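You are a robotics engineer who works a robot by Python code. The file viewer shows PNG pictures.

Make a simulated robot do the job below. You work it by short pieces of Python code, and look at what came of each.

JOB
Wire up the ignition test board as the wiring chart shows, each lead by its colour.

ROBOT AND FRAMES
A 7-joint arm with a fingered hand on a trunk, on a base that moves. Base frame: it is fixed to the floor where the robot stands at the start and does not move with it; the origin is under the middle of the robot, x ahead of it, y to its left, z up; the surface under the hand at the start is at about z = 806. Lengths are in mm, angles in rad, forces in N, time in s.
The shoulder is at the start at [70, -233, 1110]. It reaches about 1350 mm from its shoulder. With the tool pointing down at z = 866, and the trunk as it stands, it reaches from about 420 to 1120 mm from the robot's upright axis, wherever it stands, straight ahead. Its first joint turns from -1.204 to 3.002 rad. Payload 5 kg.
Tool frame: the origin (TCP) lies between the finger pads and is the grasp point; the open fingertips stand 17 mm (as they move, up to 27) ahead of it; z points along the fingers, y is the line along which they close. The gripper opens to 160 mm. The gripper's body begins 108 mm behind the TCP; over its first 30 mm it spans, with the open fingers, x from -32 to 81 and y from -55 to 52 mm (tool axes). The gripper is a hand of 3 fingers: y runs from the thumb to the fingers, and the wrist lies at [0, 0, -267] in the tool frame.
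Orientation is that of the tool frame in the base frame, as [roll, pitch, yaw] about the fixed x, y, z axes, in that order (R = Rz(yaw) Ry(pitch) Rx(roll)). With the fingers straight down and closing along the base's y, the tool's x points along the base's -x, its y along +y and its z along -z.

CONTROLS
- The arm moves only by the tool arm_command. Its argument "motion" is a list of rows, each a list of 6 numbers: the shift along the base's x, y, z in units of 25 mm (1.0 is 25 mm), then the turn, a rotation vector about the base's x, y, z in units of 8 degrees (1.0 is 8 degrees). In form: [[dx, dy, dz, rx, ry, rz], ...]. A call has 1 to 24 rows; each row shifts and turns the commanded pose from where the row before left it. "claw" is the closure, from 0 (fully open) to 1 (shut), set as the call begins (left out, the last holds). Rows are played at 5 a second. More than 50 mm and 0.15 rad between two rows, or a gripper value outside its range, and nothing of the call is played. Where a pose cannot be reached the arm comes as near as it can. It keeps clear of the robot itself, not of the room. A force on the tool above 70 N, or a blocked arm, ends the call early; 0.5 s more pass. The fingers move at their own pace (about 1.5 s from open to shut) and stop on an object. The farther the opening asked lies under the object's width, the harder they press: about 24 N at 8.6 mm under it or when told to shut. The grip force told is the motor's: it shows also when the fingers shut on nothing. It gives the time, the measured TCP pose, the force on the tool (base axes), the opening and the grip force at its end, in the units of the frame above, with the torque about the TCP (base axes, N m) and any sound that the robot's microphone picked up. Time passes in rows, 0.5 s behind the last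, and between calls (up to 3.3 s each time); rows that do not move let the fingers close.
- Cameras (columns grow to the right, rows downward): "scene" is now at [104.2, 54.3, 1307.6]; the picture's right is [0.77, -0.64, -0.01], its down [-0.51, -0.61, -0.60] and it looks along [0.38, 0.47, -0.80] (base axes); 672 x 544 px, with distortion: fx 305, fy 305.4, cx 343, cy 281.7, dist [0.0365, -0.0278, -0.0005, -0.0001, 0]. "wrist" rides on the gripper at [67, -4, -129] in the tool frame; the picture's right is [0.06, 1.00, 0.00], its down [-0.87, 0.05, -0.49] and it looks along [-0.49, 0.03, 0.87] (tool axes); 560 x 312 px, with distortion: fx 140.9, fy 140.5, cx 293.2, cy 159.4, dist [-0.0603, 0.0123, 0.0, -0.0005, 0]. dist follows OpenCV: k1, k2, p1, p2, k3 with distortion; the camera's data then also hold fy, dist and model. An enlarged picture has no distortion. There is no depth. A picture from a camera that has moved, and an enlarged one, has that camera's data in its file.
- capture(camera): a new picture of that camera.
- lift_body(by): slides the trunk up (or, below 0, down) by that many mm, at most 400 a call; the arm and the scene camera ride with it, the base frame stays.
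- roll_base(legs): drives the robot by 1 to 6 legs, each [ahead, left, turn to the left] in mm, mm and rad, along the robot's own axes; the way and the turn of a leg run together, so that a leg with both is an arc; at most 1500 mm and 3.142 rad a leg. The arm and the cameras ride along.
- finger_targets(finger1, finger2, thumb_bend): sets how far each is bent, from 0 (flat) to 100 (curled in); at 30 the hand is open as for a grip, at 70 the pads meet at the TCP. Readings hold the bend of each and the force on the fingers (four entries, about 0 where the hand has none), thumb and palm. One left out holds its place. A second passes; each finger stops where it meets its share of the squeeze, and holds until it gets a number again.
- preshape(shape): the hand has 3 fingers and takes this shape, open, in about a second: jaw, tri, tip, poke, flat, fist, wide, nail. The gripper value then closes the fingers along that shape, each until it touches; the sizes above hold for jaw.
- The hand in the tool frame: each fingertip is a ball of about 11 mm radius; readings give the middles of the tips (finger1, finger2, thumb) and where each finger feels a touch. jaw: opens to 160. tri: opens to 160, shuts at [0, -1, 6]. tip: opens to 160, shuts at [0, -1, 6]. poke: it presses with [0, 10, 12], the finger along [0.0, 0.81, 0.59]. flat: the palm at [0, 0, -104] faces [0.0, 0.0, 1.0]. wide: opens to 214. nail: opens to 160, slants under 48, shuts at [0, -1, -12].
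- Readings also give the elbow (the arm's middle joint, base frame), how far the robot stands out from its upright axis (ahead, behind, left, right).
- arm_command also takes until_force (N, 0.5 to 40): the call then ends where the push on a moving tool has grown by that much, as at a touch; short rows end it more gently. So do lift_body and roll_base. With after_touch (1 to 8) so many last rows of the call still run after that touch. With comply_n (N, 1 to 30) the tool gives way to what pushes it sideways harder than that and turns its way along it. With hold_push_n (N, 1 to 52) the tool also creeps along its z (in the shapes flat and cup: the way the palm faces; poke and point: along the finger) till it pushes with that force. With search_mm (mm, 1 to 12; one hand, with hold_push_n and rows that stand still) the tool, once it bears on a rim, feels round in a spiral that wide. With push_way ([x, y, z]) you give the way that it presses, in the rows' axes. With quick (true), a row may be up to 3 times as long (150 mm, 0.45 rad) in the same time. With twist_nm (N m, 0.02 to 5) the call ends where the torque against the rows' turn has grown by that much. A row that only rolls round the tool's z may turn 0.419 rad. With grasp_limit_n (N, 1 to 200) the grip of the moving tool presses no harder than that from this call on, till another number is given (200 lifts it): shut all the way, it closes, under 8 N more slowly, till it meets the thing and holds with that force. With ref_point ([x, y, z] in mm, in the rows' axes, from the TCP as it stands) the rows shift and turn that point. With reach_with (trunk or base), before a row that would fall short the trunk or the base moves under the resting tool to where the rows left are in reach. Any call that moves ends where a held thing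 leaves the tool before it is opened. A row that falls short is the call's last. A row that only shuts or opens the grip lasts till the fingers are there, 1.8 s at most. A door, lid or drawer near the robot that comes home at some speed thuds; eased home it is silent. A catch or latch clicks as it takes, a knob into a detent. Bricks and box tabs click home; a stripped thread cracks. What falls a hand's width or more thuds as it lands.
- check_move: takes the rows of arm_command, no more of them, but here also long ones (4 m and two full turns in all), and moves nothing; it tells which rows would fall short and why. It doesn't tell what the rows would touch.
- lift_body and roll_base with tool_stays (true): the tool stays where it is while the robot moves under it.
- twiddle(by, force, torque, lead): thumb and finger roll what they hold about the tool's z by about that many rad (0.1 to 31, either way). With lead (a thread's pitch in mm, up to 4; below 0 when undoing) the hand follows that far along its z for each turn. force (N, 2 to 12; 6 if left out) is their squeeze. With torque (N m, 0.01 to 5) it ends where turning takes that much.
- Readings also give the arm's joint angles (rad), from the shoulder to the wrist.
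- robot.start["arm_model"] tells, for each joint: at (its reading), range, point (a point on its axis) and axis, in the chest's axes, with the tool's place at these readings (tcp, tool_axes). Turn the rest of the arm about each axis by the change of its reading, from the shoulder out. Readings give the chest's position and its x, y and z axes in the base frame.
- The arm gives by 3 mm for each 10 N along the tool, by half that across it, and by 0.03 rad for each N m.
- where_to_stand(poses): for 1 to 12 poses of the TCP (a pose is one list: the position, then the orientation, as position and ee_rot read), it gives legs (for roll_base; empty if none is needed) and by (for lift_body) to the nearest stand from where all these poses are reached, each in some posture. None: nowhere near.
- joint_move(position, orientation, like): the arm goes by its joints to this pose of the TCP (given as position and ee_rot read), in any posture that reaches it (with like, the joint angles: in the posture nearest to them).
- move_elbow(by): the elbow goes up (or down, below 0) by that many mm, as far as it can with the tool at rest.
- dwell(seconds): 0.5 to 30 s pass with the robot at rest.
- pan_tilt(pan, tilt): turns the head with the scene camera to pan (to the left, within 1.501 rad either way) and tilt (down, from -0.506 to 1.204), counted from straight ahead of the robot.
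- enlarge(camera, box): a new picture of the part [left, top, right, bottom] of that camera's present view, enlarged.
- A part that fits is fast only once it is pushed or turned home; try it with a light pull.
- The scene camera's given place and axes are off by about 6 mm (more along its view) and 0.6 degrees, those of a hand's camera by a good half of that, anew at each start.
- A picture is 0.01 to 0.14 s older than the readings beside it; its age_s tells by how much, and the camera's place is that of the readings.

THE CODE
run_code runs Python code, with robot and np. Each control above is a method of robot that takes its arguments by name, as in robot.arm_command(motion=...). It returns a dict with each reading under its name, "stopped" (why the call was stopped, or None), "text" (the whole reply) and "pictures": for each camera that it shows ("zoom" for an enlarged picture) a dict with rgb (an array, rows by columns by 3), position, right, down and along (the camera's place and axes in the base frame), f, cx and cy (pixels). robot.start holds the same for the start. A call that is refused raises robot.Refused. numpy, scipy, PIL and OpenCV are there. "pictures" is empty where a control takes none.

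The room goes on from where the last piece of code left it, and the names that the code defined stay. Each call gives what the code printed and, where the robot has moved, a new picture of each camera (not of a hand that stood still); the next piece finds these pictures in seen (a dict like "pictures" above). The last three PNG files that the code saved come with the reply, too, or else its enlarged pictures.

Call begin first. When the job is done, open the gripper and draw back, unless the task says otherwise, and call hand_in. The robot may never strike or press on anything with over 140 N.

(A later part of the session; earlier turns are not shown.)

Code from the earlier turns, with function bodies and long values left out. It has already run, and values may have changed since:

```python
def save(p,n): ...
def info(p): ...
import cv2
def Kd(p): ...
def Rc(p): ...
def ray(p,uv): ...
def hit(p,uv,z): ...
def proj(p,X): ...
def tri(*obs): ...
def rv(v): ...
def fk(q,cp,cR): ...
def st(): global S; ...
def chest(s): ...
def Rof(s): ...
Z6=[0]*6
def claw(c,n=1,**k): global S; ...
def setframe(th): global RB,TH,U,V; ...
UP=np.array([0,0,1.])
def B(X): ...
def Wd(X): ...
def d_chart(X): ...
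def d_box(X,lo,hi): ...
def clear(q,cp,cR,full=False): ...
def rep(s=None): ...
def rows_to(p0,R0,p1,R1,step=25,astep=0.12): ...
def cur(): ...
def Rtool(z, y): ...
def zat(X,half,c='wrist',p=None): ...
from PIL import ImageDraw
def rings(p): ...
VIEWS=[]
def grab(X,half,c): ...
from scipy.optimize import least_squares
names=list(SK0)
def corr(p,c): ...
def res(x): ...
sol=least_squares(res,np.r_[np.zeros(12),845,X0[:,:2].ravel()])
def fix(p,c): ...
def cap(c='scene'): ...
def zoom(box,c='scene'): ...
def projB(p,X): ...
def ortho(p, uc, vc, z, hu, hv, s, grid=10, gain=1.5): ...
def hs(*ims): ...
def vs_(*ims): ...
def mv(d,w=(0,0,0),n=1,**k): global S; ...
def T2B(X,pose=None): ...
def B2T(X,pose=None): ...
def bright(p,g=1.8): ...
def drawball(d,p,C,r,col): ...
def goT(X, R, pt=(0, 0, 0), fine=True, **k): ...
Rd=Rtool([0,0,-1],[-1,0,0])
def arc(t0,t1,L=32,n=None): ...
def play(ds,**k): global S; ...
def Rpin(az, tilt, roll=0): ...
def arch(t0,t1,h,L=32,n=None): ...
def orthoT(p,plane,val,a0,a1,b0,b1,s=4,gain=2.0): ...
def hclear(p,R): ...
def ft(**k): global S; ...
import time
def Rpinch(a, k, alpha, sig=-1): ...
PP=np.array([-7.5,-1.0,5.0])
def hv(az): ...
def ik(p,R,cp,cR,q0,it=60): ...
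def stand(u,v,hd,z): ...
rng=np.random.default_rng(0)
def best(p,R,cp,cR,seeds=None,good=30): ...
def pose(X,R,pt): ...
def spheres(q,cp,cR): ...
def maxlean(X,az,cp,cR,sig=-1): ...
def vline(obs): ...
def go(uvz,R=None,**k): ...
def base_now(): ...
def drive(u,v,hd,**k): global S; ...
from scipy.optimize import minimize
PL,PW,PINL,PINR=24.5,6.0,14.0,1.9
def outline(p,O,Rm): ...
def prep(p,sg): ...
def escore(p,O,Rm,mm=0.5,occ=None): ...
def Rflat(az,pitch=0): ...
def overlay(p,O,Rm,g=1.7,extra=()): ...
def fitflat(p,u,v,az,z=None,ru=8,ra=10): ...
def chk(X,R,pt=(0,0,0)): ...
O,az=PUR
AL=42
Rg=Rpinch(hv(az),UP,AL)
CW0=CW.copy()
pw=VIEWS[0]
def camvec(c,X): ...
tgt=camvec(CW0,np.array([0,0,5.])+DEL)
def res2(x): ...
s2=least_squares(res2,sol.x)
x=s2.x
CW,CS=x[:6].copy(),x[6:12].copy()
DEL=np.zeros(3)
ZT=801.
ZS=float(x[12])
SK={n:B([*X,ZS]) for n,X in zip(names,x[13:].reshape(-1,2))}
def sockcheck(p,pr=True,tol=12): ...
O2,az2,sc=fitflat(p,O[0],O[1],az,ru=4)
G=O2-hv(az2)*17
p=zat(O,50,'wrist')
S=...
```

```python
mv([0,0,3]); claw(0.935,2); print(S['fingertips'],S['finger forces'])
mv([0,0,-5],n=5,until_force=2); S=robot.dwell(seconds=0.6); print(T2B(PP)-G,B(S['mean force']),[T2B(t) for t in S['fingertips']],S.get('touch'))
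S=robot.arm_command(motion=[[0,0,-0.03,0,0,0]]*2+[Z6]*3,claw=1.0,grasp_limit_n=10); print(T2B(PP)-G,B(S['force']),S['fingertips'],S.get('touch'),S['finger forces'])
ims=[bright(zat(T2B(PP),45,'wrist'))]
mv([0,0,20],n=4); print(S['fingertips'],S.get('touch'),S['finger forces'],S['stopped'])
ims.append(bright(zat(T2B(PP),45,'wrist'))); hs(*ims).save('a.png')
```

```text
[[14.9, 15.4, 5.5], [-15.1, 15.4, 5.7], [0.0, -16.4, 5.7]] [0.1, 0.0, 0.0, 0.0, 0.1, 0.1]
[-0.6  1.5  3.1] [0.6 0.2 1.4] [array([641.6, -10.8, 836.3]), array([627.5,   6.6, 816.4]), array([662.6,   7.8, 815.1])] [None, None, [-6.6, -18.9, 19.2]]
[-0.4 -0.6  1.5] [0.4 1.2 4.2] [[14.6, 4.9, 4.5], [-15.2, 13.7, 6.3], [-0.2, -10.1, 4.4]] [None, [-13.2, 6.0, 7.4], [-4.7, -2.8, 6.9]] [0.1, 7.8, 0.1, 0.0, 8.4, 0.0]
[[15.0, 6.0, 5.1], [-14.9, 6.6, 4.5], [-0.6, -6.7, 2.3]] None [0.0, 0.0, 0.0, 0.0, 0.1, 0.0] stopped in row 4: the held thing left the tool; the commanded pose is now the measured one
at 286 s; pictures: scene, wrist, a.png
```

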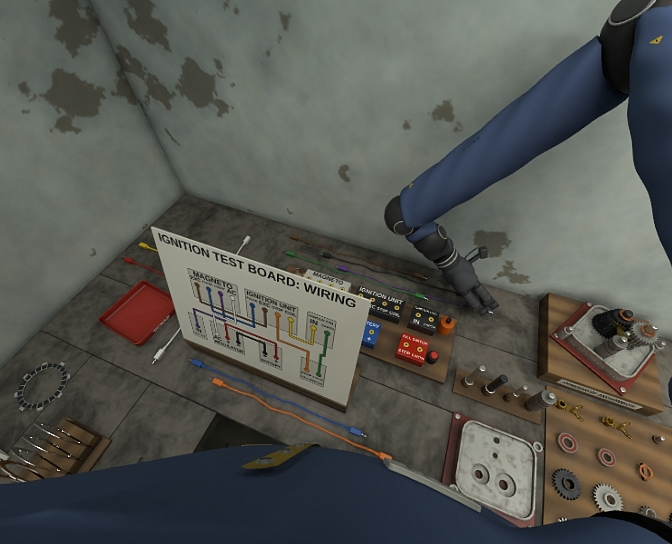

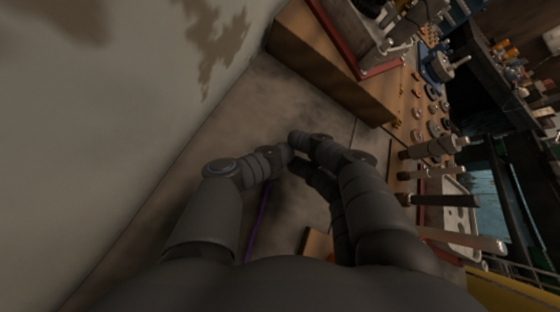

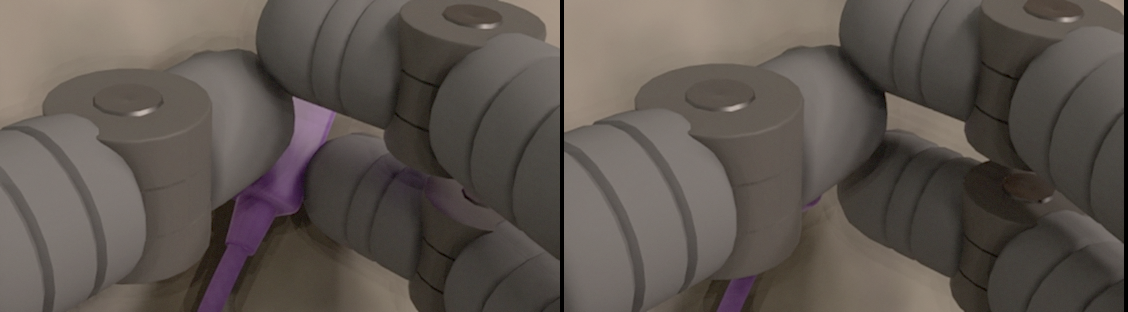

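```python
claw(0.85,2); mv([0,0,50],n=4)
goT([640,10,900],Rd,step=15,astep=0.08,chunk=6); rep()
S=robot.preshape(shape='nail'); claw(0.86,3); print(S['fingertips'])
p=zat([646,-5,807],50,'wrist'); O,az,sc=fitflat(p,646,-10,-90); print(O,az,sc); overlay(p,O,Rflat(az)).save('a.png')
for i in range(3): ft(finger2=30)
```

```text
t 293.1 uvz [639.4  10.7 899. ] F [-0.4 -0.4 -0.3] w 24.6 g 0.1 stop None q [1.868, 0.834, -2.197, 2.115, -1.121, -0.037, -0.183] elb [ 536.5 -357.1 1448.2] {'wall': (32, 'hand'), 'plinth': (103, 'hand'), 'shafts': (114, 'hand')}
[[15.4, 20.4, -11.6], [-14.8, 21.1, -12.1], [-0.4, -24.0, -13.1]]
[648.3 -10.8 807. ] -90.0066344945522 73.23946401993804
{'finger2': 30} fingers [70.0, 59.0, 56.0] [[14.8, 21.9, -10.6], [-15.3, 36.1, -3.4], [-0.4, -24.0, -13.1]] [0.0, 0.1, 0.0, 0.0, 0.0, 0.0] 0.1 None
{'finger2': 30} fingers [70.0, 52.0, 56.0] [[14.8, 21.9, -10.6], [-15.1, 47.2, 1.8], [-0.4, -24.0, -13.1]] [0.0, 0.0, 0.0, 0.1, 0.0, 0.0] 0.1 None
{'finger2': 30} fingers [70.0, 47.0, 55.0] [[14.8, 21.9, -10.6], [-15.1, 56.5, 6.0], [-0.2, -23.1, -12.4]] [0.0, 0.0, 0.0, 0.1, 0.0, 0.1] 0.1 None
at 301 s; pictures: scene, wrist, a.png
```

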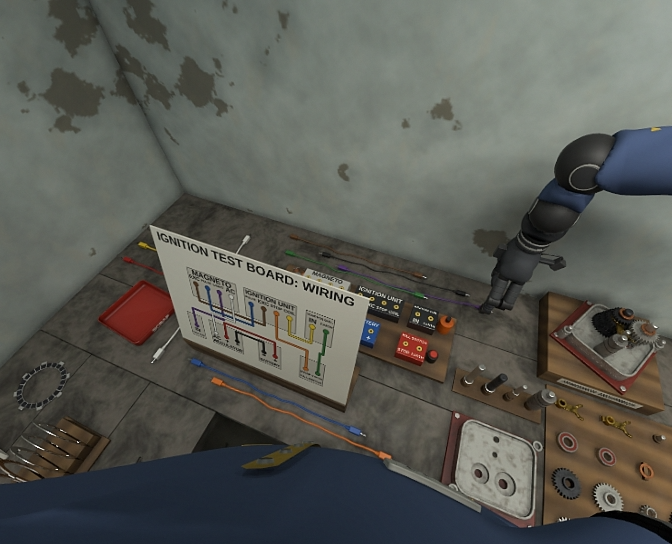

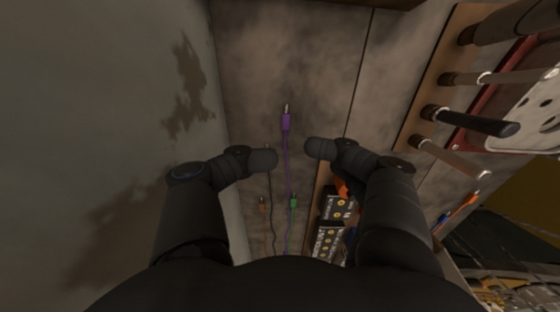

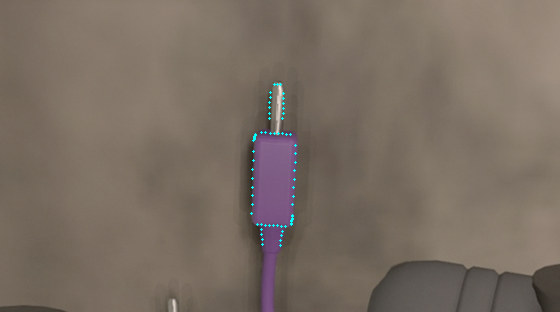

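```python
for a,b in [(100,100),(90,75)]:
    S=robot.preshape(shape='nail'); claw(0.79,3); print(S['bend'],S['fingertips'])
    for i in range(2): ft(finger1=a,thumb_bend=b)
```

```text
[66.0, 66.0, 52.0] [[14.8, 27.5, -11.0], [-14.4, 27.9, -11.7], [-0.1, -29.3, -13.2]]
{'finger1': 100, 'thumb_bend': 100} fingers [77.0, 66.0, 85.0] [[15.2, 8.9, -20.1], [-15.0, 28.6, -11.3], [0.4, -5.9, -16.7]] [0.0, 0.1, 0.0, 0.0, 0.1, 0.0] 0.1 None
{'finger1': 100, 'thumb_bend': 100} fingers [76.0, 66.0, 88.0] [[15.2, 12.0, -22.3], [-15.0, 28.6, -11.3], [-0.5, 3.4, -21.0]] [0.0, 0.0, 0.1, 0.0, 0.0, 0.1] 0.1 None
[67.0, 66.0, 52.0] [[14.7, 27.6, -12.2], [-15.1, 26.8, -12.1], [-0.1, -29.2, -12.5]]
{'finger1': 90, 'thumb_bend': 75} fingers [74.0, 66.0, 64.0] [[14.3, 12.3, -15.0], [-15.1, 26.8, -12.1], [0.5, -12.3, -9.0]] [0.0, 0.0, 0.0, 0.0, 0.1, 0.0] 0.1 None
{'finger1': 90, 'thumb_bend': 75} fingers [75.0, 66.0, 72.0] [[14.9, 10.2, -12.3], [-15.1, 26.8, -12.1], [-0.4, -1.2, -6.7]] [0.1, 0.0, 0.0, 0.0, 0.1, 0.1] 0.0 None
at 314 s; pictures: scene, wrist
```

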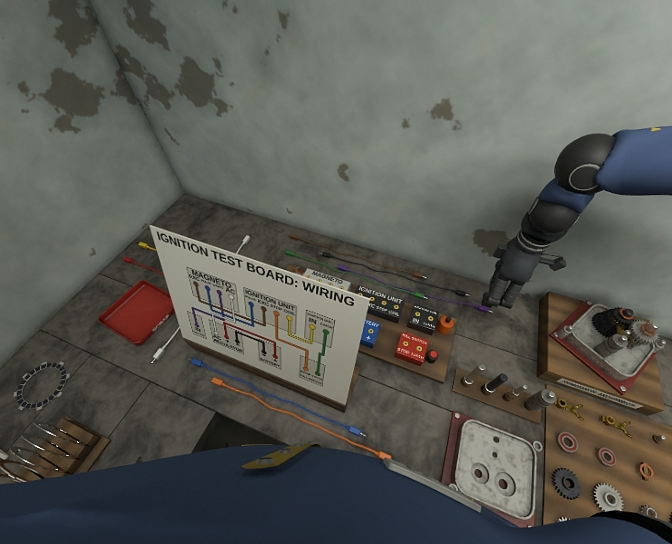

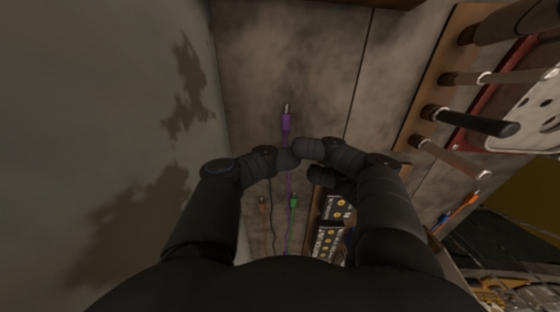

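```python
S=robot.preshape(shape='nail'); claw(0.79,3); ft(finger1=85,thumb_bend=88)
S=robot.preshape(shape='nail'); claw(0.79,3)
PHI=np.radians(28); PN=np.array([7.5,-0.5,-12.])
def Rtop(az): return Rpinch(-hv(az),UP,90,1)
G=O-hv(az)*16.5; G[2]=ZT+10.5; Rg=Rtop(az)
goT(G+[0,0,25],Rg,PN,step=15); rep()
p=zat(O,50,'wrist'); O,az,sc=fitflat(p,O[0],O[1],az,ru=4); print(O,az,sc); G=O-hv(az)*16.5; G[2]=ZT+10.5
goT(G+[0,0,4],Rg,PN,step=8); mv([0,0,-9],n=6,until_force=2); print(T2B(PN)-G,S['stopped'])
ft(finger1=85,thumb_bend=88); print(B(S['force'])); st(); print(S['fingertips'],S['finger forces'],S.get('touch'))
bright(zat(T2B(PN),45,'wrist')).save('a.png')
```

```text
{'finger1': 85, 'thumb_bend': 88} fingers [70.0, 66.0, 87.0] [[14.7, 19.5, -8.4], [-15.1, 26.7, -12.2], [-0.4, -6.7, -19.2]] [0.0, 0.0, 0.0, 0.0, 0.0, 0.1] 0.1 None
t 325.1 uvz [650.8  13.3 823.5] F [ 0.2 -0.6 -0.8] w 33.9 g 0.1 stop None q [1.66, 0.831, -2.107, 2.012, -1.114, -0.141, 0.222] elb [ 548.4 -354.1 1377.5] {'wall': (28, 'hand'), 'top': (52, 'hand'), 'plinthbase': (95, 'hand'), 'plinth': (104, 'hand')}
[648.8 -11.3 807. ] -90.02948232784425 57.258360663001355
[-0.9  1.8  0.2] stopped in row 6: the force on the tool changed by as much as was asked; the commanded pose now lies on the row's line, as far along as the tool got
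{'finger1': 85, 'thumb_bend': 88} fingers [71.0, 66.0, 83.0] [[15.1, 19.6, -9.7], [-15.2, 27.7, -11.8], [-0.4, -7.8, -16.2]] [8.3, 0.0, 0.1, 0.0, 4.5, 0.0] 5.8 [[12.6, 13.5, -4.5], None, [7.0, 0.4, -6.7]]
[-0.9 -0.6  4.8]
[[15.5, 20.3, -9.8], [-14.8, 27.8, -10.9], [-0.3, -6.1, -15.3]] [11.7, 0.0, 0.0, 0.0, 9.2, 0.0] [[11.9, 13.4, -5.7], None, [6.9, 3.2, -4.5]]
at 330 s; pictures: scene, wrist, a.png
```

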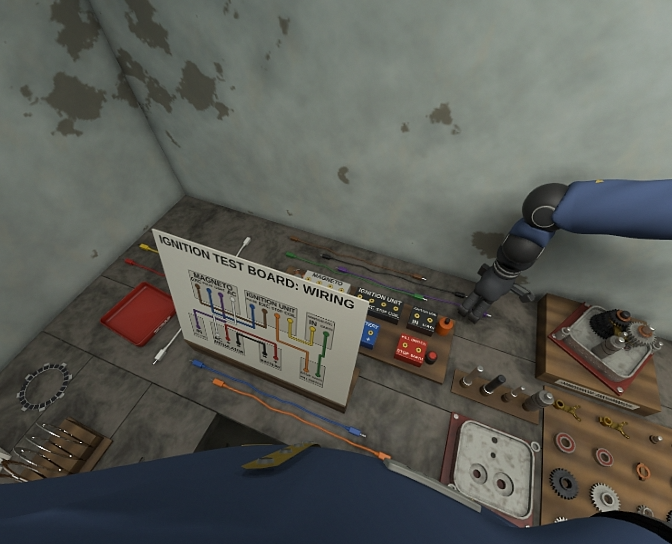

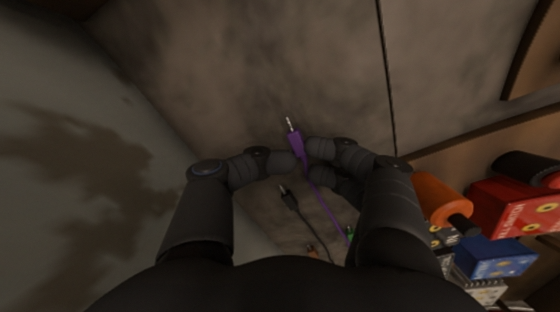

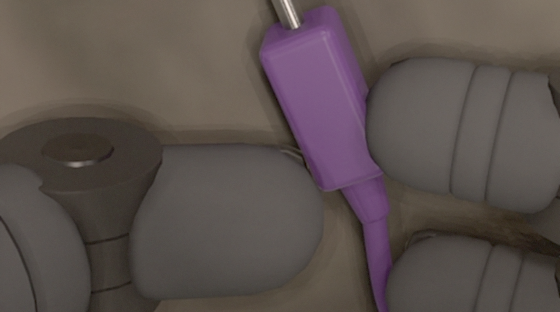

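```python
claw(0.8,2); print(S['shape'],S['fingertips']); mv([0,0,30],n=3)
claw(0.84,2); print(S['shape'],S['fingertips'])
goT([648,8,845],Rd,[0,0,-12],step=10)
p=zat([646,-5,807],50,'wrist'); O,az,sc=fitflat(p,646,-10,-90,ra=20); print(O,az,sc); I0=overlay(p,O,Rflat(az))
def nailpick(O,az,back=18.5,F=6):
    global S
    G=O-hv(az)*back; G[2]=ZT+10.5; R=Rpin(az,0); P=np.array([0,-0.8,-12.])
    goT(G+[0,0,5],R,P,step=8); mv([0,0,-10],n=7,until_force=2); print('down',T2B(P)-G,bool(S['stopped']))
    S=robot.arm_command(motion=[Z6]*4,claw=1.0,grasp_limit_n=F,hold_push_n=3); print('shut',S['width'],S.get('touch'),S['finger forces'])
nailpick(O,az)
mv([0,0,48],n=6); print(S['width'],S.get('touch'),S['finger forces'])
I1=bright(zat(T2B([10,0,-10]),45,'wrist'))
ft(finger2=55); st(); print(S['fingertips'],S.get('touch'),S['finger forces'])
I2=bright(zat(T2B([10,0,-10]),45,'wrist')); hs(I1,I2).save('a.png')
```

```text
nail [[15.0, 26.7, -11.5], [-15.0, 25.6, -11.9], [-0.2, -27.0, -13.0]]
nail [[15.2, 23.0, -12.2], [-15.2, 23.3, -12.4], [0.6, -23.6, -13.7]]
[639.9 -12.1 807. ] -101.08252701219777 72.01202771227346
down [-0.2  1.2  0.5] True
shut 6.6 [[13.3, 5.0, -11.2], [-13.7, 3.4, -9.4], [1.3, -7.3, -13.3]] [3.6, 1.8, 0.1, 0.1, 5.9, 0.0]
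6.1 [[14.0, 4.7, -12.2], [-14.1, 2.7, -8.7], [1.1, -7.5, -12.7]] [2.9, 1.7, 0.0, 0.0, 4.9, 0.1]
{'finger2': 55} fingers [74.0, 70.0, 59.0] [[15.3, 11.9, -12.6], [-14.8, 19.9, -8.6], [-0.1, -14.3, -14.2]] [3.5, 0.0, 0.1, 0.0, 3.3, 0.0] 3.7 [[12.7, 4.1, -12.1], None, [4.2, -6.2, -10.2]]
[[15.3, 11.9, -12.6], [-14.7, 21.1, -6.0], [-0.1, -14.3, -14.2]] [[13.4, 3.8, -11.4], None, [4.4, -5.3, -9.9]] [3.4, 0.1, 0.0, 0.1, 3.4, 0.0]
at 344 s; pictures: scene, wrist, a.png
```

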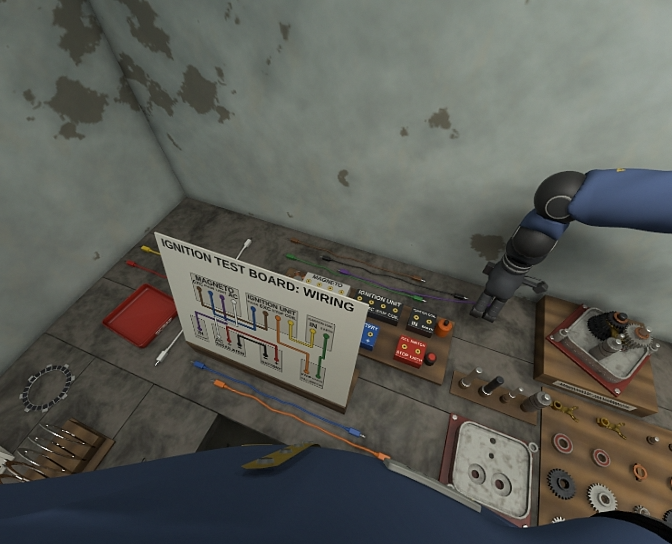

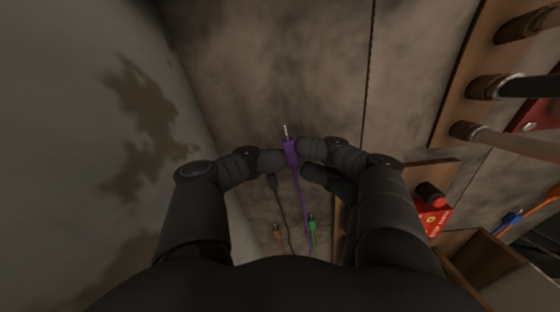

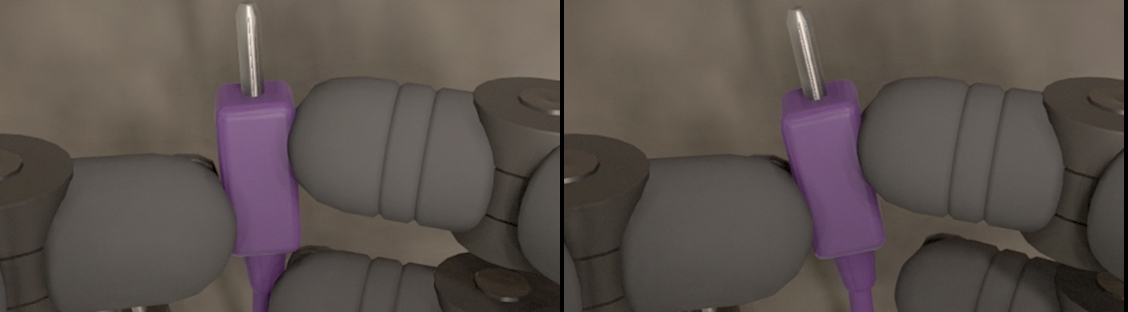

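```python
def occs(s=None):
    s=s or S; o=[]
    for t,sg in zip(s['fingertips'],(1,1,-1)):
        t=np.array(t); nail=t[2]<-3
        j=t+(np.array([0,27*sg,-8]) if nail else (np.array([0,20,-17]) if sg>0 else np.array([0,-12,-22])))
        for f in (0,0.4,0.8): o.append([*T2B(t+f*(j-t)),11.3])
        o.append([*T2B(j),16])
    return np.array(o)
def inhand(Ot,Rt,pose=None):
    pose=pose or cur(); return T2B(Ot,pose),RB.T@pose[1]@Rt
def fithand(ps,Ot,Rt,starts=((0,0,0),),sp=3.0,sr=25.0,pc=None):
    oc=occs(); ps=ps if isinstance(ps,list) else [ps]; C0=Ot-Rt[:,0]*12
    def mk(x): R=Rt@rv(np.radians(x[3:]*4)); return C0+x[:3]+R[:,0]*12,R
    def f(x,mm):
        O_,R_=mk(x); return -sum(escore(p,*inhand(O_,R_,p['tcp']),mm,oc) for p in ps)+0.5*((x[:3]/sp)**2).sum()+0.5*((x[3:]*4/sr)**2).sum()
    res=[]
    for s0 in starts:
        x=np.r_[0,0,0,np.array(s0)/4.]
        for mm in (2.0,1.0,0.5,0.35):
            r=minimize(f,x,args=(mm,),method='Nelder-Mead',options=dict(initial_simplex=np.r_[[x],x+np.eye(6)*mm],xatol=0.1,fatol=0.05,maxfev=350)); x=r.x
        res.append((r.fun,x))
    s,x=min(res,key=lambda r:r[0]); O_,R_=mk(x); a=R_[:,0]
    print('fit',round(-s,1),'O',O_,'axis',np.round(a,2).tolist(),'alpha',round(np.degrees(np.arccos(a[2]))),'tip',O_+a*PINL,[round(-r[0]) for r in res])
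    return O_,R_
def Rplug(yaw,pitch,roll=0):  # in tool frame; pitch>0: pin toward +z
    return rv(np.array([0,0,np.radians(yaw)]))@rv(np.array([0,-np.radians(pitch),0]))@rv(np.array([np.radians(roll),0,0]))
p=zat(T2B([10,0,-10]),45,'wrist'); t0=time.time()
Ot,Rt=fithand(p,np.array([18,-3,-7.5]),Rplug(-11,0)); print(time.time()-t0)
I0=overlay(p,*inhand(Ot,Rt))
TIP=Ot+Rt[:,0]*PINL
mv([0,0,30],n=3)
R1=Rpin(180-20,10); print(B(R1@Rt[:,0]))
goT([600,150,880],Rpin(225,0),TIP,step=15,astep=0.1); goT([590,150,870],R1,TIP,step=15,astep=0.1)
goT([577,150,837],R1,TIP,step=10); rep(); print(S['fingertips'],S.get('touch'),S['finger forces'])
p=zat(T2B([10,0,-10]),45,'wrist'); Ot,Rt=fithand(p,Ot,Rt); hs(I0,overlay(p,*inhand(Ot,Rt))).save('a.png')
bright(zat(T2B([0,0,-10]),56,'scene'),1.3).save('b.png')
```

```text
fit 35.6 O [ 19.7  -4.9 -11.2] axis [0.97, -0.25, -0.07] alpha 94 tip [ 33.3  -8.3 -12.1] [36]
0.919684886932373
[-1.   0.1 -0.1]
t 352.8 uvz [613.1 145.6 831.7] F [-0.1  0.   0.7] w 16.7 g 3.8 stop None q [1.627, 0.55, -2.068, 2.108, -1.222, -0.356, 2.054] elb [ 618.3 -210.2 1370.1] {'wall': (56, 'upper'), 'top': (58, 'hand')}
[[15.3, 11.9, -12.6], [-14.7, 21.1, -6.0], [-0.1, -14.3, -14.2]] [[11.4, 3.9, -10.4], None, [4.7, -5.8, -10.1]] [3.2, 0.0, 0.0, 0.0, 3.3, 0.0]
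fit 34.4 O [ 19.3  -3.  -13.8] axis [0.91, -0.37, 0.17] alpha 80 tip [ 32.1  -8.2 -11.4] [34]
at 353 s; pictures: scene, wrist, a.png, b.png
```

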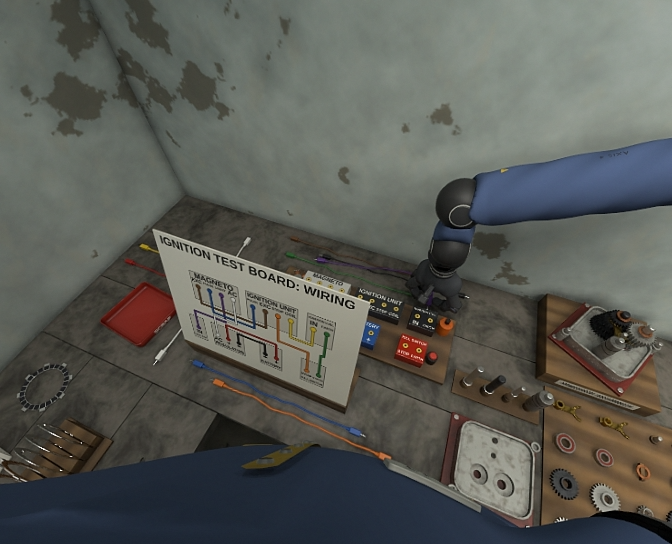

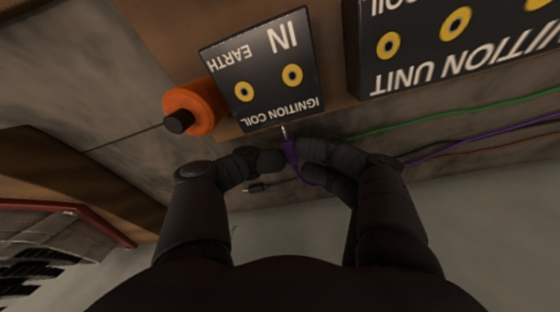

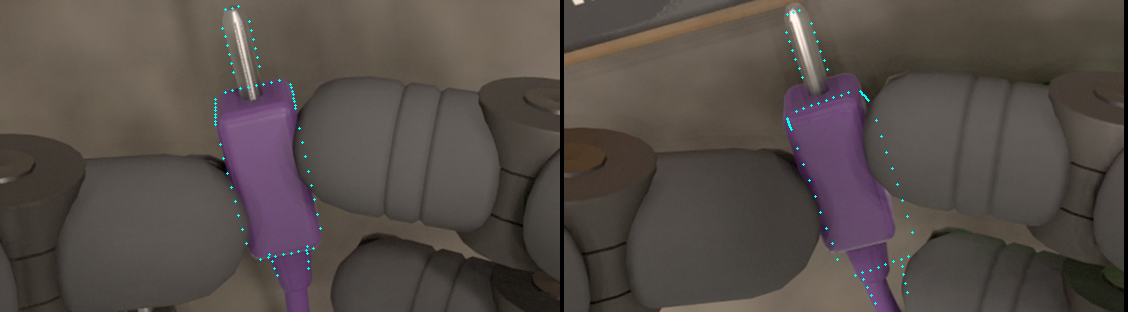

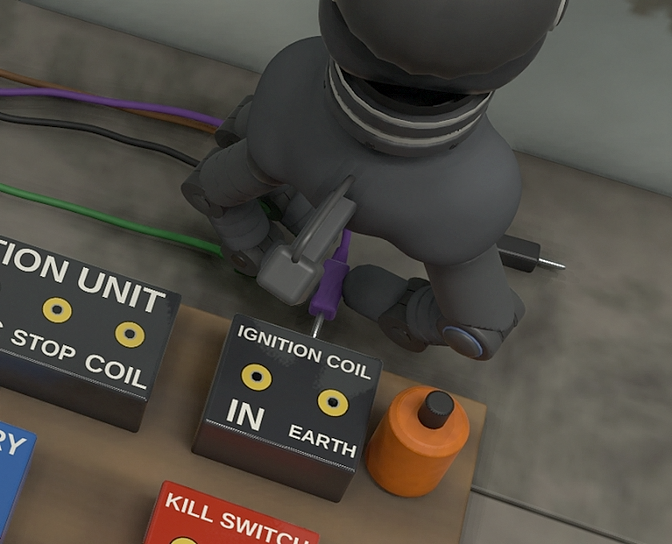

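```python
mv([0,15,3],n=3)
mv([-12,0,0],n=8,until_force=1.5); rep(); print(T2B([32,-8,-5]),S.get('touch'))
ims=[]
h=np.array([-1.,0,0])
for t in [20,30,40,50]:
    play(arch(t,t+10,h,L=27,n=3)+[-0.45,0,0]); print(t,B(S['position']),B(S['force']),S.get('touch'),S['finger forces'],S['stopped'])
    if t in(30,50): ims.append(bright(zat(T2B([10,0,-8]),45,'wrist')))
hs(*ims).save('a.png')
bright(zat(T2B([0,0,-10]),56,'scene'),1.3).save('b.png')
```

```text
t 355.6 uvz [604.2 158.7 833.9] F [ 0.4  0.1 -0.3] w 16.7 g 3.8 stop stopped in row 7: the force on the tool changed by as much as was asked; the commanded pose now lies on the row's line, as far along as the tool got q [1.621, 0.522, -2.054, 2.112, -1.237, -0.353, 2.089] elb [ 623.7 -193.8 1370.1] {'wall': (51, 'upper'), 'top': (60, 'hand')}
[571.  162.3 833.2] [[11.3, 4.2, -9.3], None, [4.5, -6.2, -9.6]]
20 [602.1 160.9 838.5] [1.3 0.6 0.2] [[10.6, 4.4, -8.1], None, [4.0, -5.8, -8.7]] [3.5, 0.0, 0.0, 0.1, 3.2, 0.0] None
30 [597.8 160.  840.8] [1.1 0.7 0.3] [[10.2, 4.5, -6.9], None, [5.5, -6.7, -7.3]] [3.1, 0.1, 0.1, 0.0, 2.9, 0.1] None
40 [592.4 159.8 845.5] [1.1 1.  0. ] [[9.9, 4.8, -5.5], None, [5.7, -6.0, -7.1]] [3.3, 0.1, 0.0, 0.0, 3.2, 0.1] None
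50 [587.6 158.  849. ] [2.  0.8 0.4] [[14.6, 4.6, -6.2], None, [5.8, -5.9, -7.2]] [4.4, 0.0, 0.1, 0.0, 2.8, 0.1] stopped in row 3: the held thing left the tool; the commanded pose is now the measured one
at 360 s; pictures: scene, wrist, a.png, b.png
```

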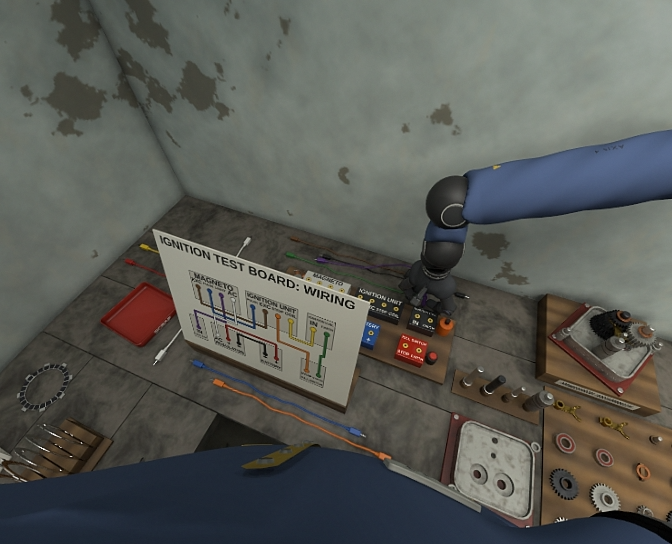

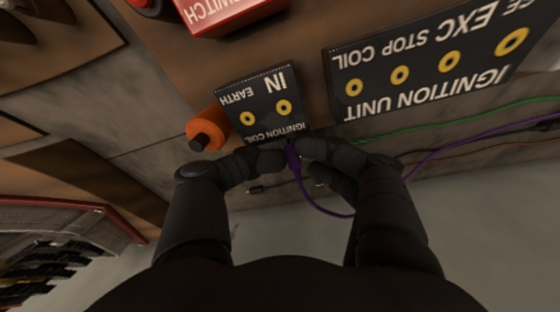

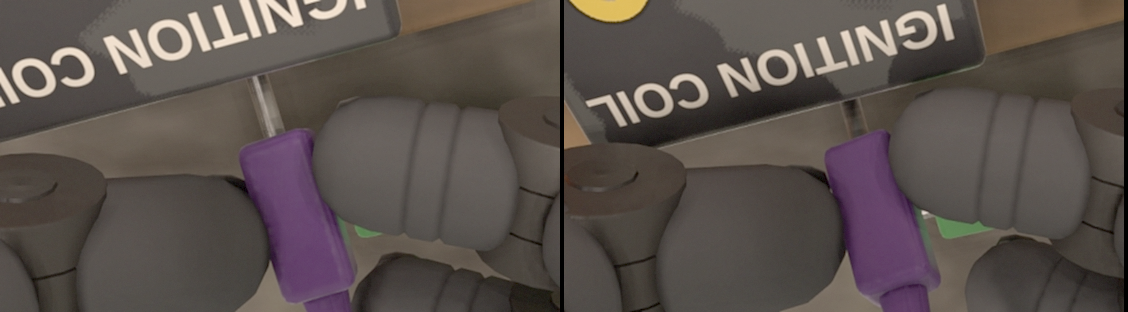

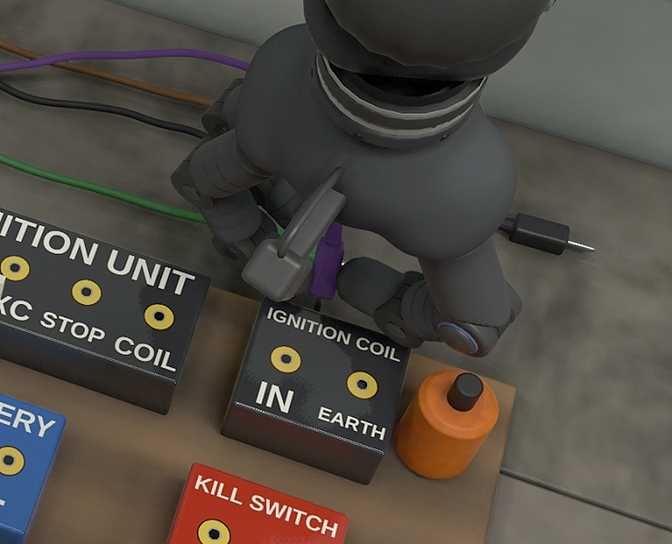

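```python
mv([10,0,3],n=3); mv([5,0,25],n=4); print(S['fingertips'],S.get('touch'),S['finger forces'],S['stopped'])
p=zat(T2B([8,0,-8]),45,'wrist'); ps=zat(T2B([0,0,-10]),40,'scene')
hs(bright(p),bright(ps,1.5)).save('a.png')
```

```text
[[15.2, 13.3, -12.3], [-14.5, 42.2, -2.5], [-0.1, -14.3, -14.2]] [[9.6, 5.1, -7.3], None, [6.3, -6.3, -5.8]] [3.2, 0.0, 0.1, 0.0, 3.1, 0.0] None
at 362 s; pictures: scene, wrist, a.png
```

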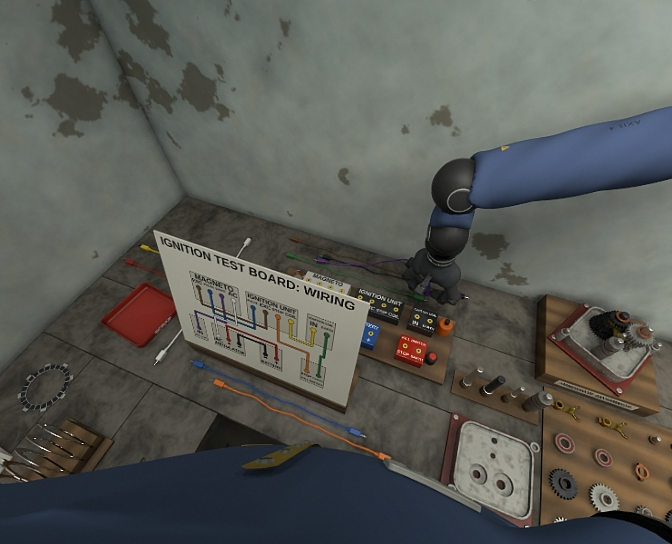

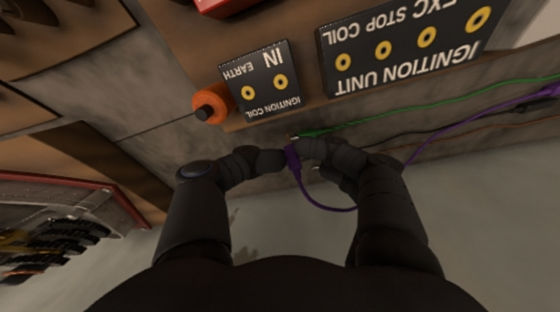

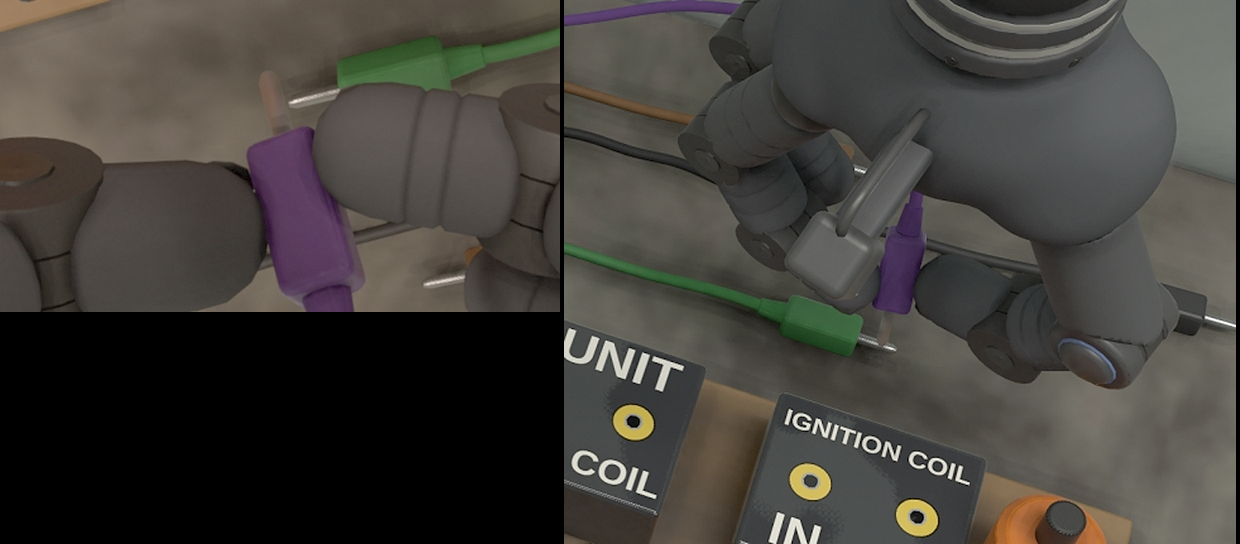

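```python
print(sockcheck(ps))
for n,a,b in [('tip',(267,74),(321,346)),('relief base',(328,297),(345,233))]:
    X,r=tri((p,a),(ps,b)); print(n,B2T(B(X)),r)
def cmask(p,col):
    im=np.asarray(p['rgb']).astype(np.float32); im=cv2.GaussianBlur(im,(0,0),0.8)+4; ch=im/im.sum(2,keepdims=True); return ch,im.mean(2)
ch,l=cmask(p,None); print(np.round(ch[200,300],3).tolist(),l[200,300],np.round(ch[230,180],3).tolist(),l[230,180],np.round(ch[60,150],3).tolist(),l[60,150])
```

```text
{'C_EARTH': [-0.1, -0.4], 'C_IN': [-0.0, -0.4], 'I_COIL': [0.0, -0.5]}
{'C_EARTH': array([-0.1, -0.4]), 'C_IN': array([-0. , -0.4]), 'I_COIL': array([ 0. , -0.5])}
tip [ 8.7 -3.7 26.8] [0.8 0.8]
relief base [-11.    7.5 -15.9] [1.8 1.8]
[0.3840000033378601, 0.20399999618530273, 0.4129999876022339] 40.67018 [0.37599998712539673, 0.3319999873638153, 0.2919999957084656] 27.231565 [0.4000000059604645, 0.3310000002384186, 0.26899999380111694] 43.47488
at 362 s; pictures: none, as the robot has not moved
```

```python
def feat(p):
    if '_f' not in p:
        im=cv2.GaussianBlur(np.asarray(p['rgb']).astype(np.float32),(0,0),0.8)+4; l=np.log(im)
        p['_f']=np.dstack([l[...,0]-l[...,1],l[...,2]-l[...,1],l.mean(2)])
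    return p['_f']
def lik(p,ref,col):
    F=feat(p); bg=np.array([0.16,-0.17]) if p['cam']=='wrist' else np.array([0.0,-0.06])
    if col=='black': return np.clip((ref[2]+0.33-F[...,2])/0.15,-1,1)
    if col=='white': return np.clip((F[...,2]-(ref[2]-0.62))/0.15,-1,1)
    d=ref[:2]-bg; n=np.linalg.norm(d); t=((F[...,:2]-bg)@d)/n**2; off=np.abs((F[...,:2]-bg)@np.array([-d[1],d[0]]))/n**2
    return np.clip(np.minimum((t-0.5)/0.15,(0.5*np.maximum(t,0.5)-off)/0.1),-1,1)
def refcol(p,X):
    x,y=np.round(projB(p,X)[0]).astype(int); return np.median(feat(p)[y-6:y+7,x-6:x+7].reshape(-1,3),0)
rr=1.2
BOXR=np.array([[x,y,z] for x in (-PL+rr,-rr) for y in (-PW+rr,PW-rr) for z in (-PW+rr,PW-rr)])
BOXR=np.vstack([BOXR+rr*np.sign(BOXR-[-12,0,0])*np.array(e)/np.linalg.norm(e) for e in [(1,0,0),(0,1,0),(0,0,1),(1,1,0),(1,0,1),(0,1,1)]])
tt=np.linspace(0,2*np.pi,12,endpoint=False)
CONE=np.vstack([np.c_[np.full(12,x),r*np.cos(tt),r*np.sin(tt)] for x,r in [(-PL,3.8),(-PL-8,2.7)]])
def hulls(p,O,R): return [cv2.convexHull(np.round(projB(p,O+Q@R.T)*16).astype(np.int32)) for Q in (BOXR,CONE)]
def silh(p,O,R):
    m=np.zeros(p['rgb'].shape[:2],np.uint8)
    for h in hulls(p,O,R): cv2.fillConvexPoly(m,h,1,cv2.LINE_8,4)
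    return m
def sdbox(X,O,R):
    q=np.abs((X-O)@R+[PL/2,0,0])-[PL/2,PW,PW]; return np.linalg.norm(np.maximum(q,0),axis=-1)+np.minimum(q.max(-1),0)
def ov2(p,O,R,g=1.7,extra=()):
    I=bright(p,g); d=ImageDraw.Draw(I)
    for h in hulls(p,O,R): P=[tuple(x) for x in h[:,0]/16]; d.line(P+P[:1],fill=(0,255,255))
    x,y=projB(p,O+R[:,0]*(PINL-1))[0]; d.ellipse([x-3,y-3,x+3,y+3],outline=(255,255,0))
    for X in extra:
        x,y=projB(p,X)[0]; d.line([x-6,y,x+6,y],fill=(255,0,255)); d.line([x,y-6,x,y+6],fill=(255,0,255))
    return I
REF={}
def fit2(ps,C0,R0,col,starts=((0,0,0),),tips=None,touch=True,sp=5.,sr=40.,pr=True):
    # C0: body centre (tool frame), R0: plug axes (tool frame)
    ps=ps if isinstance(ps,list) else [ps]; Ls=[]
    for p in ps:
        if (col,p['cam']) not in REF: REF[col,p['cam']]=refcol(p,T2B(C0,p['tcp']))
        L=lik(p,REF[col,p['cam']],col).astype(np.float32); m=np.zeros(L.shape,np.uint8)
        ppm=p['f']/((Wd(T2B(C0,p['tcp']))-p['position'])@np.array(p['along']))
        for o in occs():
            c=projB(p,o[:3])[0]; cv2.circle(m,(int(c[0]),int(c[1])),int(o[3]*ppm),1,-1)
        L=np.where(m>0,np.maximum(L,-0.03),L); Ls.append(L/ppm**2)
    T=np.array([t for t in (S.get('touch') or []) if t is not None]) if touch else np.zeros((0,3))
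    def mk(x): R=R0@rv(np.radians(x[3:]*4)); return C0+x[:3]+R[:,0]*PL/2,R
    def f(x):
        O_,R_=mk(x); s=0.5*((x[:3]/sp)**2).sum()+0.5*((x[3:]*4/sr)**2).sum()
        for i,(p,L) in enumerate(zip(ps,Ls)):
            Ob,Rb=inhand(O_,R_,p['tcp']); s-=float((L*silh(p,Ob,Rb)).sum())*(1 if p['cam']=='wrist' else 0.5)
            if tips and tips[i] is not None: s+=2*np.sum(((projB(p,Ob+Rb[:,0]*(PINL-1))[0]-tips[i])/5)**2)
        if len(T): s+=1.0*np.minimum(sdbox(T,O_,R_)**2,6).sum()
        return s
    res=[]
    for s0 in starts:
        x=np.r_[0,0,0,np.array(s0)/4.]
        for mm in (3.0,1.5,1.0):
            r=minimize(f,x,method='Nelder-Mead',options=dict(initial_simplex=np.r_[[x],x+np.eye(6)*mm*rng.choice([-1,1],6)],xatol=0.1,fatol=0.1,maxfev=400)); x=r.x
        res.append((r.fun,x))
    s,x=min(res,key=lambda r:r[0]); O_,R_=mk(x); a=R_[:,0]
    if pr: print('fit',round(-s,1),'O',O_,'axis',np.round(a,2).tolist(),'alpha',round(np.degrees(np.arccos(a[2]))),'tip',O_+a*PINL,[(round(-r[0]),round(np.degrees(np.arccos(mk(r[1])[1][2,0])))) for r in res])
    return O_,R_
t0=time.time()
Ot,Rt=fit2(p,np.array([1,0,-7.]),Rplug(-15,45),'purple',starts=[(0,0,0),(0,15,0),(0,-15,0)]); print(time.time()-t0)
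I0=ov2(p,*inhand(Ot,Rt))
Ot,Rt=fit2([p,ps],np.array([1,0,-7.]),Rplug(-15,45),'purple',starts=[(0,0,0),(0,15,0),(0,-15,0)],tips=[(267,78),(321,343)])
hs(vs_(I0,ov2(p,*inhand(Ot,Rt))),ov2(ps,*inhand(Ot,Rt))).save('a.png')
```

```text
fit 317.0 O [ 7.6  0.1 -0.7] axis [0.74, -0.32, 0.6] alpha 53 tip [17.9 -4.4  7.7] [(315, 40), (312, 66), (317, 53)]
0.6608383655548096
fit 445.5 O [5.6 0.1 2.7] axis [0.66, -0.3, 0.69] alpha 46 tip [14.8 -4.1 12.4] [(446, 46), (445, 50), (445, 46)]
at 362 s; pictures: a.png
```

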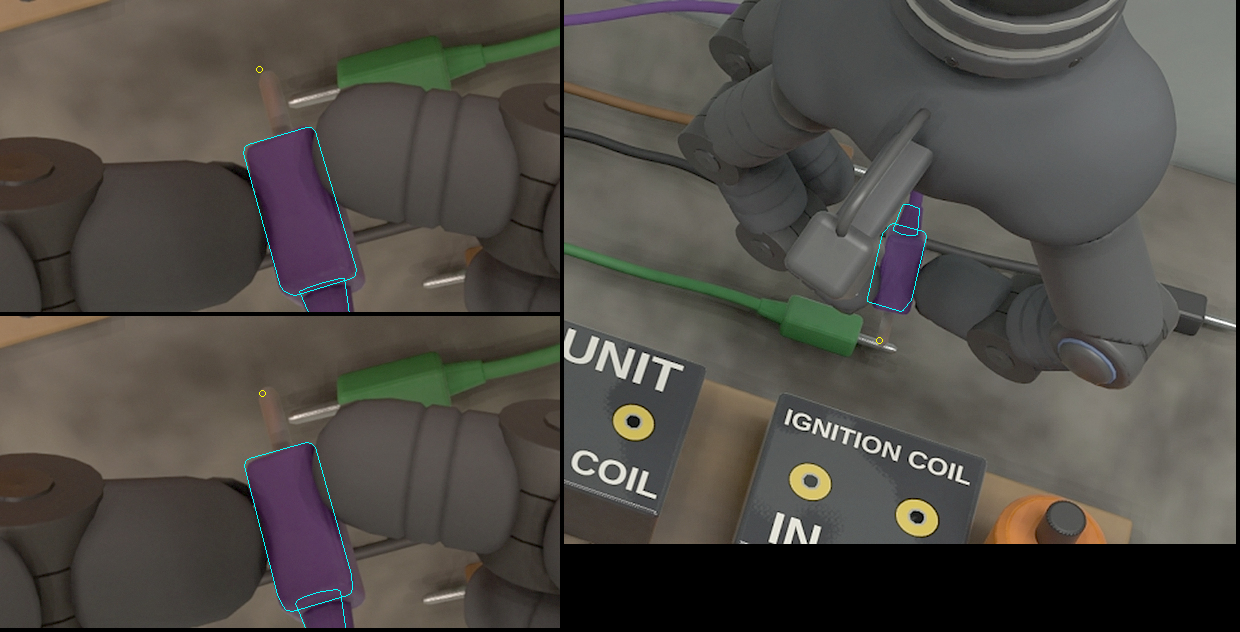

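```python
TIP=np.array([16,-4,10.5]); R1=Rpin(160,0)
goT([578,163,860],R1,TIP,step=10,astep=0.08); goT([578,163,841],R1,TIP,step=6)
ims=[]
for i in range(6):
    mv([-3,0,0.2],n=2); print(T2B(TIP),B(S['force']),S.get('touch'),S['finger forces'],S['stopped'])
    if i in(2,5): ims.append(bright(zat(T2B([6,0,-4]),45,'wrist')))
hs(*ims).save('a.png')
bright(zat(T2B([0,0,-10]),40,'scene'),1.3).save('b.png')
```

```text
[575.5 164.5 840.7] [-0.5  0.9 -0.4] [[9.3, 4.6, -7.7], None, [6.1, -6.0, -6.0]] [3.1, 0.0, 0.0, 0.0, 3.1, 0.0] None
[572.7 164.1 840.5] [ 1.8 -0.6 -0.5] [[9.7, 4.9, -5.8], None, [6.0, -6.1, -4.8]] [3.6, 0.0, 0.1, 0.0, 3.5, 0.0] None
[570.3 163.4 841.5] [-0.4 -0.6 -0.1] [[10.0, 4.9, -5.4], None, [5.5, -6.8, -6.0]] [3.0, 0.1, 0.1, 0.0, 3.1, 0.0] None
[567.3 164.5 843. ] [ 0.6 -0.2 -0.7] [[9.4, 4.6, -6.7], None, [5.4, -5.6, -6.2]] [3.1, 0.0, 0.0, 0.1, 3.1, 0.0] None
[564.6 161.7 842.6] [1.1 0.3 0.3] [[9.2, 4.6, -7.0], None, [6.6, -5.6, -6.9]] [3.3, 0.1, 0.1, 0.1, 3.2, 0.0] None
[559.9 162.8 842.3] [ 1.2 -0.2 -0.6] [[9.9, 5.1, -8.5], None, [5.7, -6.4, -7.3]] [2.9, 0.0, 0.1, 0.1, 3.0, 0.0] None
at 369 s; pictures: scene, wrist, a.png, b.png
```

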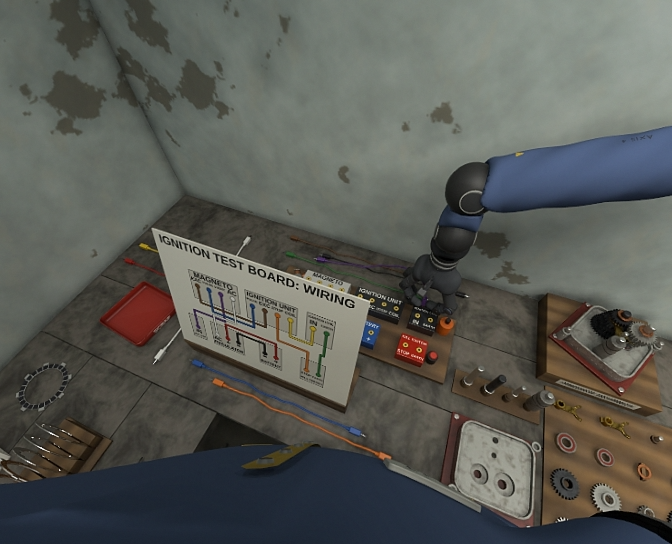

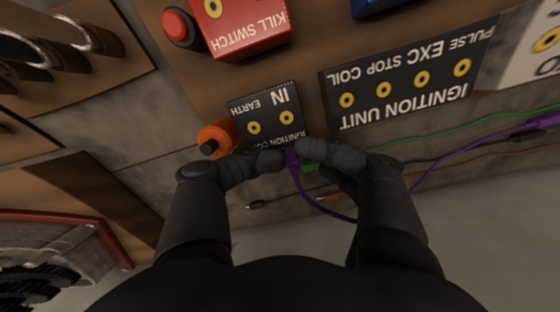

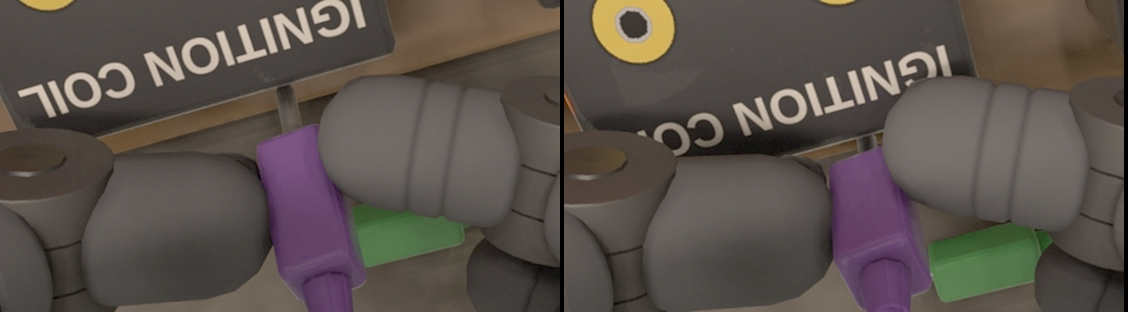

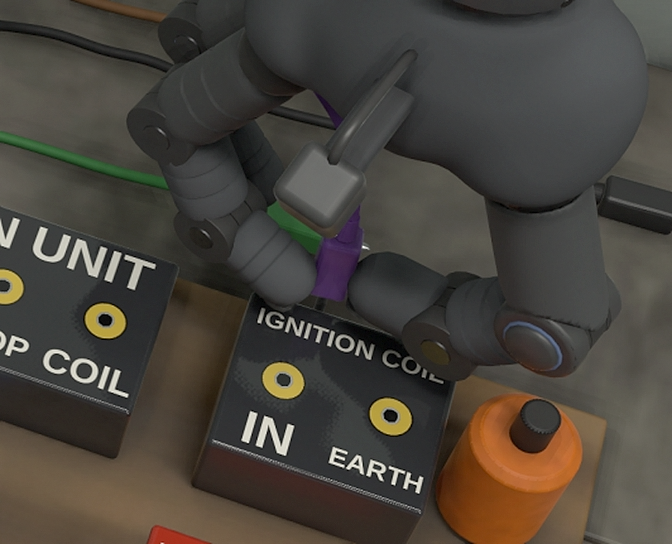

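```python
mv([3,0,0]); mv([0,0,35],n=5)
p=zat(T2B([2,0,-8]),45,'wrist'); Ot,Rt=fit2(p,np.array([3,0,-9.]),Rplug(-20,72),'purple',starts=[(0,0,0),(0,10,0),(15,0,0),(-15,0,0)]); I0=ov2(p,*inhand(Ot,Rt))
S=robot.arm_command(motion=[Z6]*4,claw=1.0,grasp_limit_n=6); print(S['shape'],S['fingertips'],S.get('touch'),S['finger forces'])
p=zat(T2B([2,0,-8]),45,'wrist'); Ot,Rt=fit2(p,Ot-Rt[:,0]*12,Rt,'purple',starts=[(0,0,0),(0,10,0),(15,0,0),(-15,0,0)]); hs(I0,ov2(p,*inhand(Ot,Rt))).save('a.png')
bright(zat(T2B([0,0,-10]),40,'scene'),1.3).save('b.png')
```

```text
fit 282.9 O [ 2.9  2.7 -2.8] axis [0.19, -0.12, 0.97] alpha 13 tip [ 5.5  1.  10.9] [(283, 13), (279, 17), (282, 14), (281, 27)]
nail [[15.2, 13.3, -12.3], [-15.5, 25.0, -11.9], [-0.1, -22.5, -12.8]] None [0.1, 0.0, 0.0, 0.0, 0.0, 0.1]
fit -9.6 O [ 4.1 11.5  4.7] axis [-0.44, 0.03, 0.9] alpha 26 tip [-2.  11.9 17.3] [(-10, 27), (-10, 27), (-11, 35), (-10, 26)]
at 374 s; pictures: scene, wrist, a.png, b.png
```

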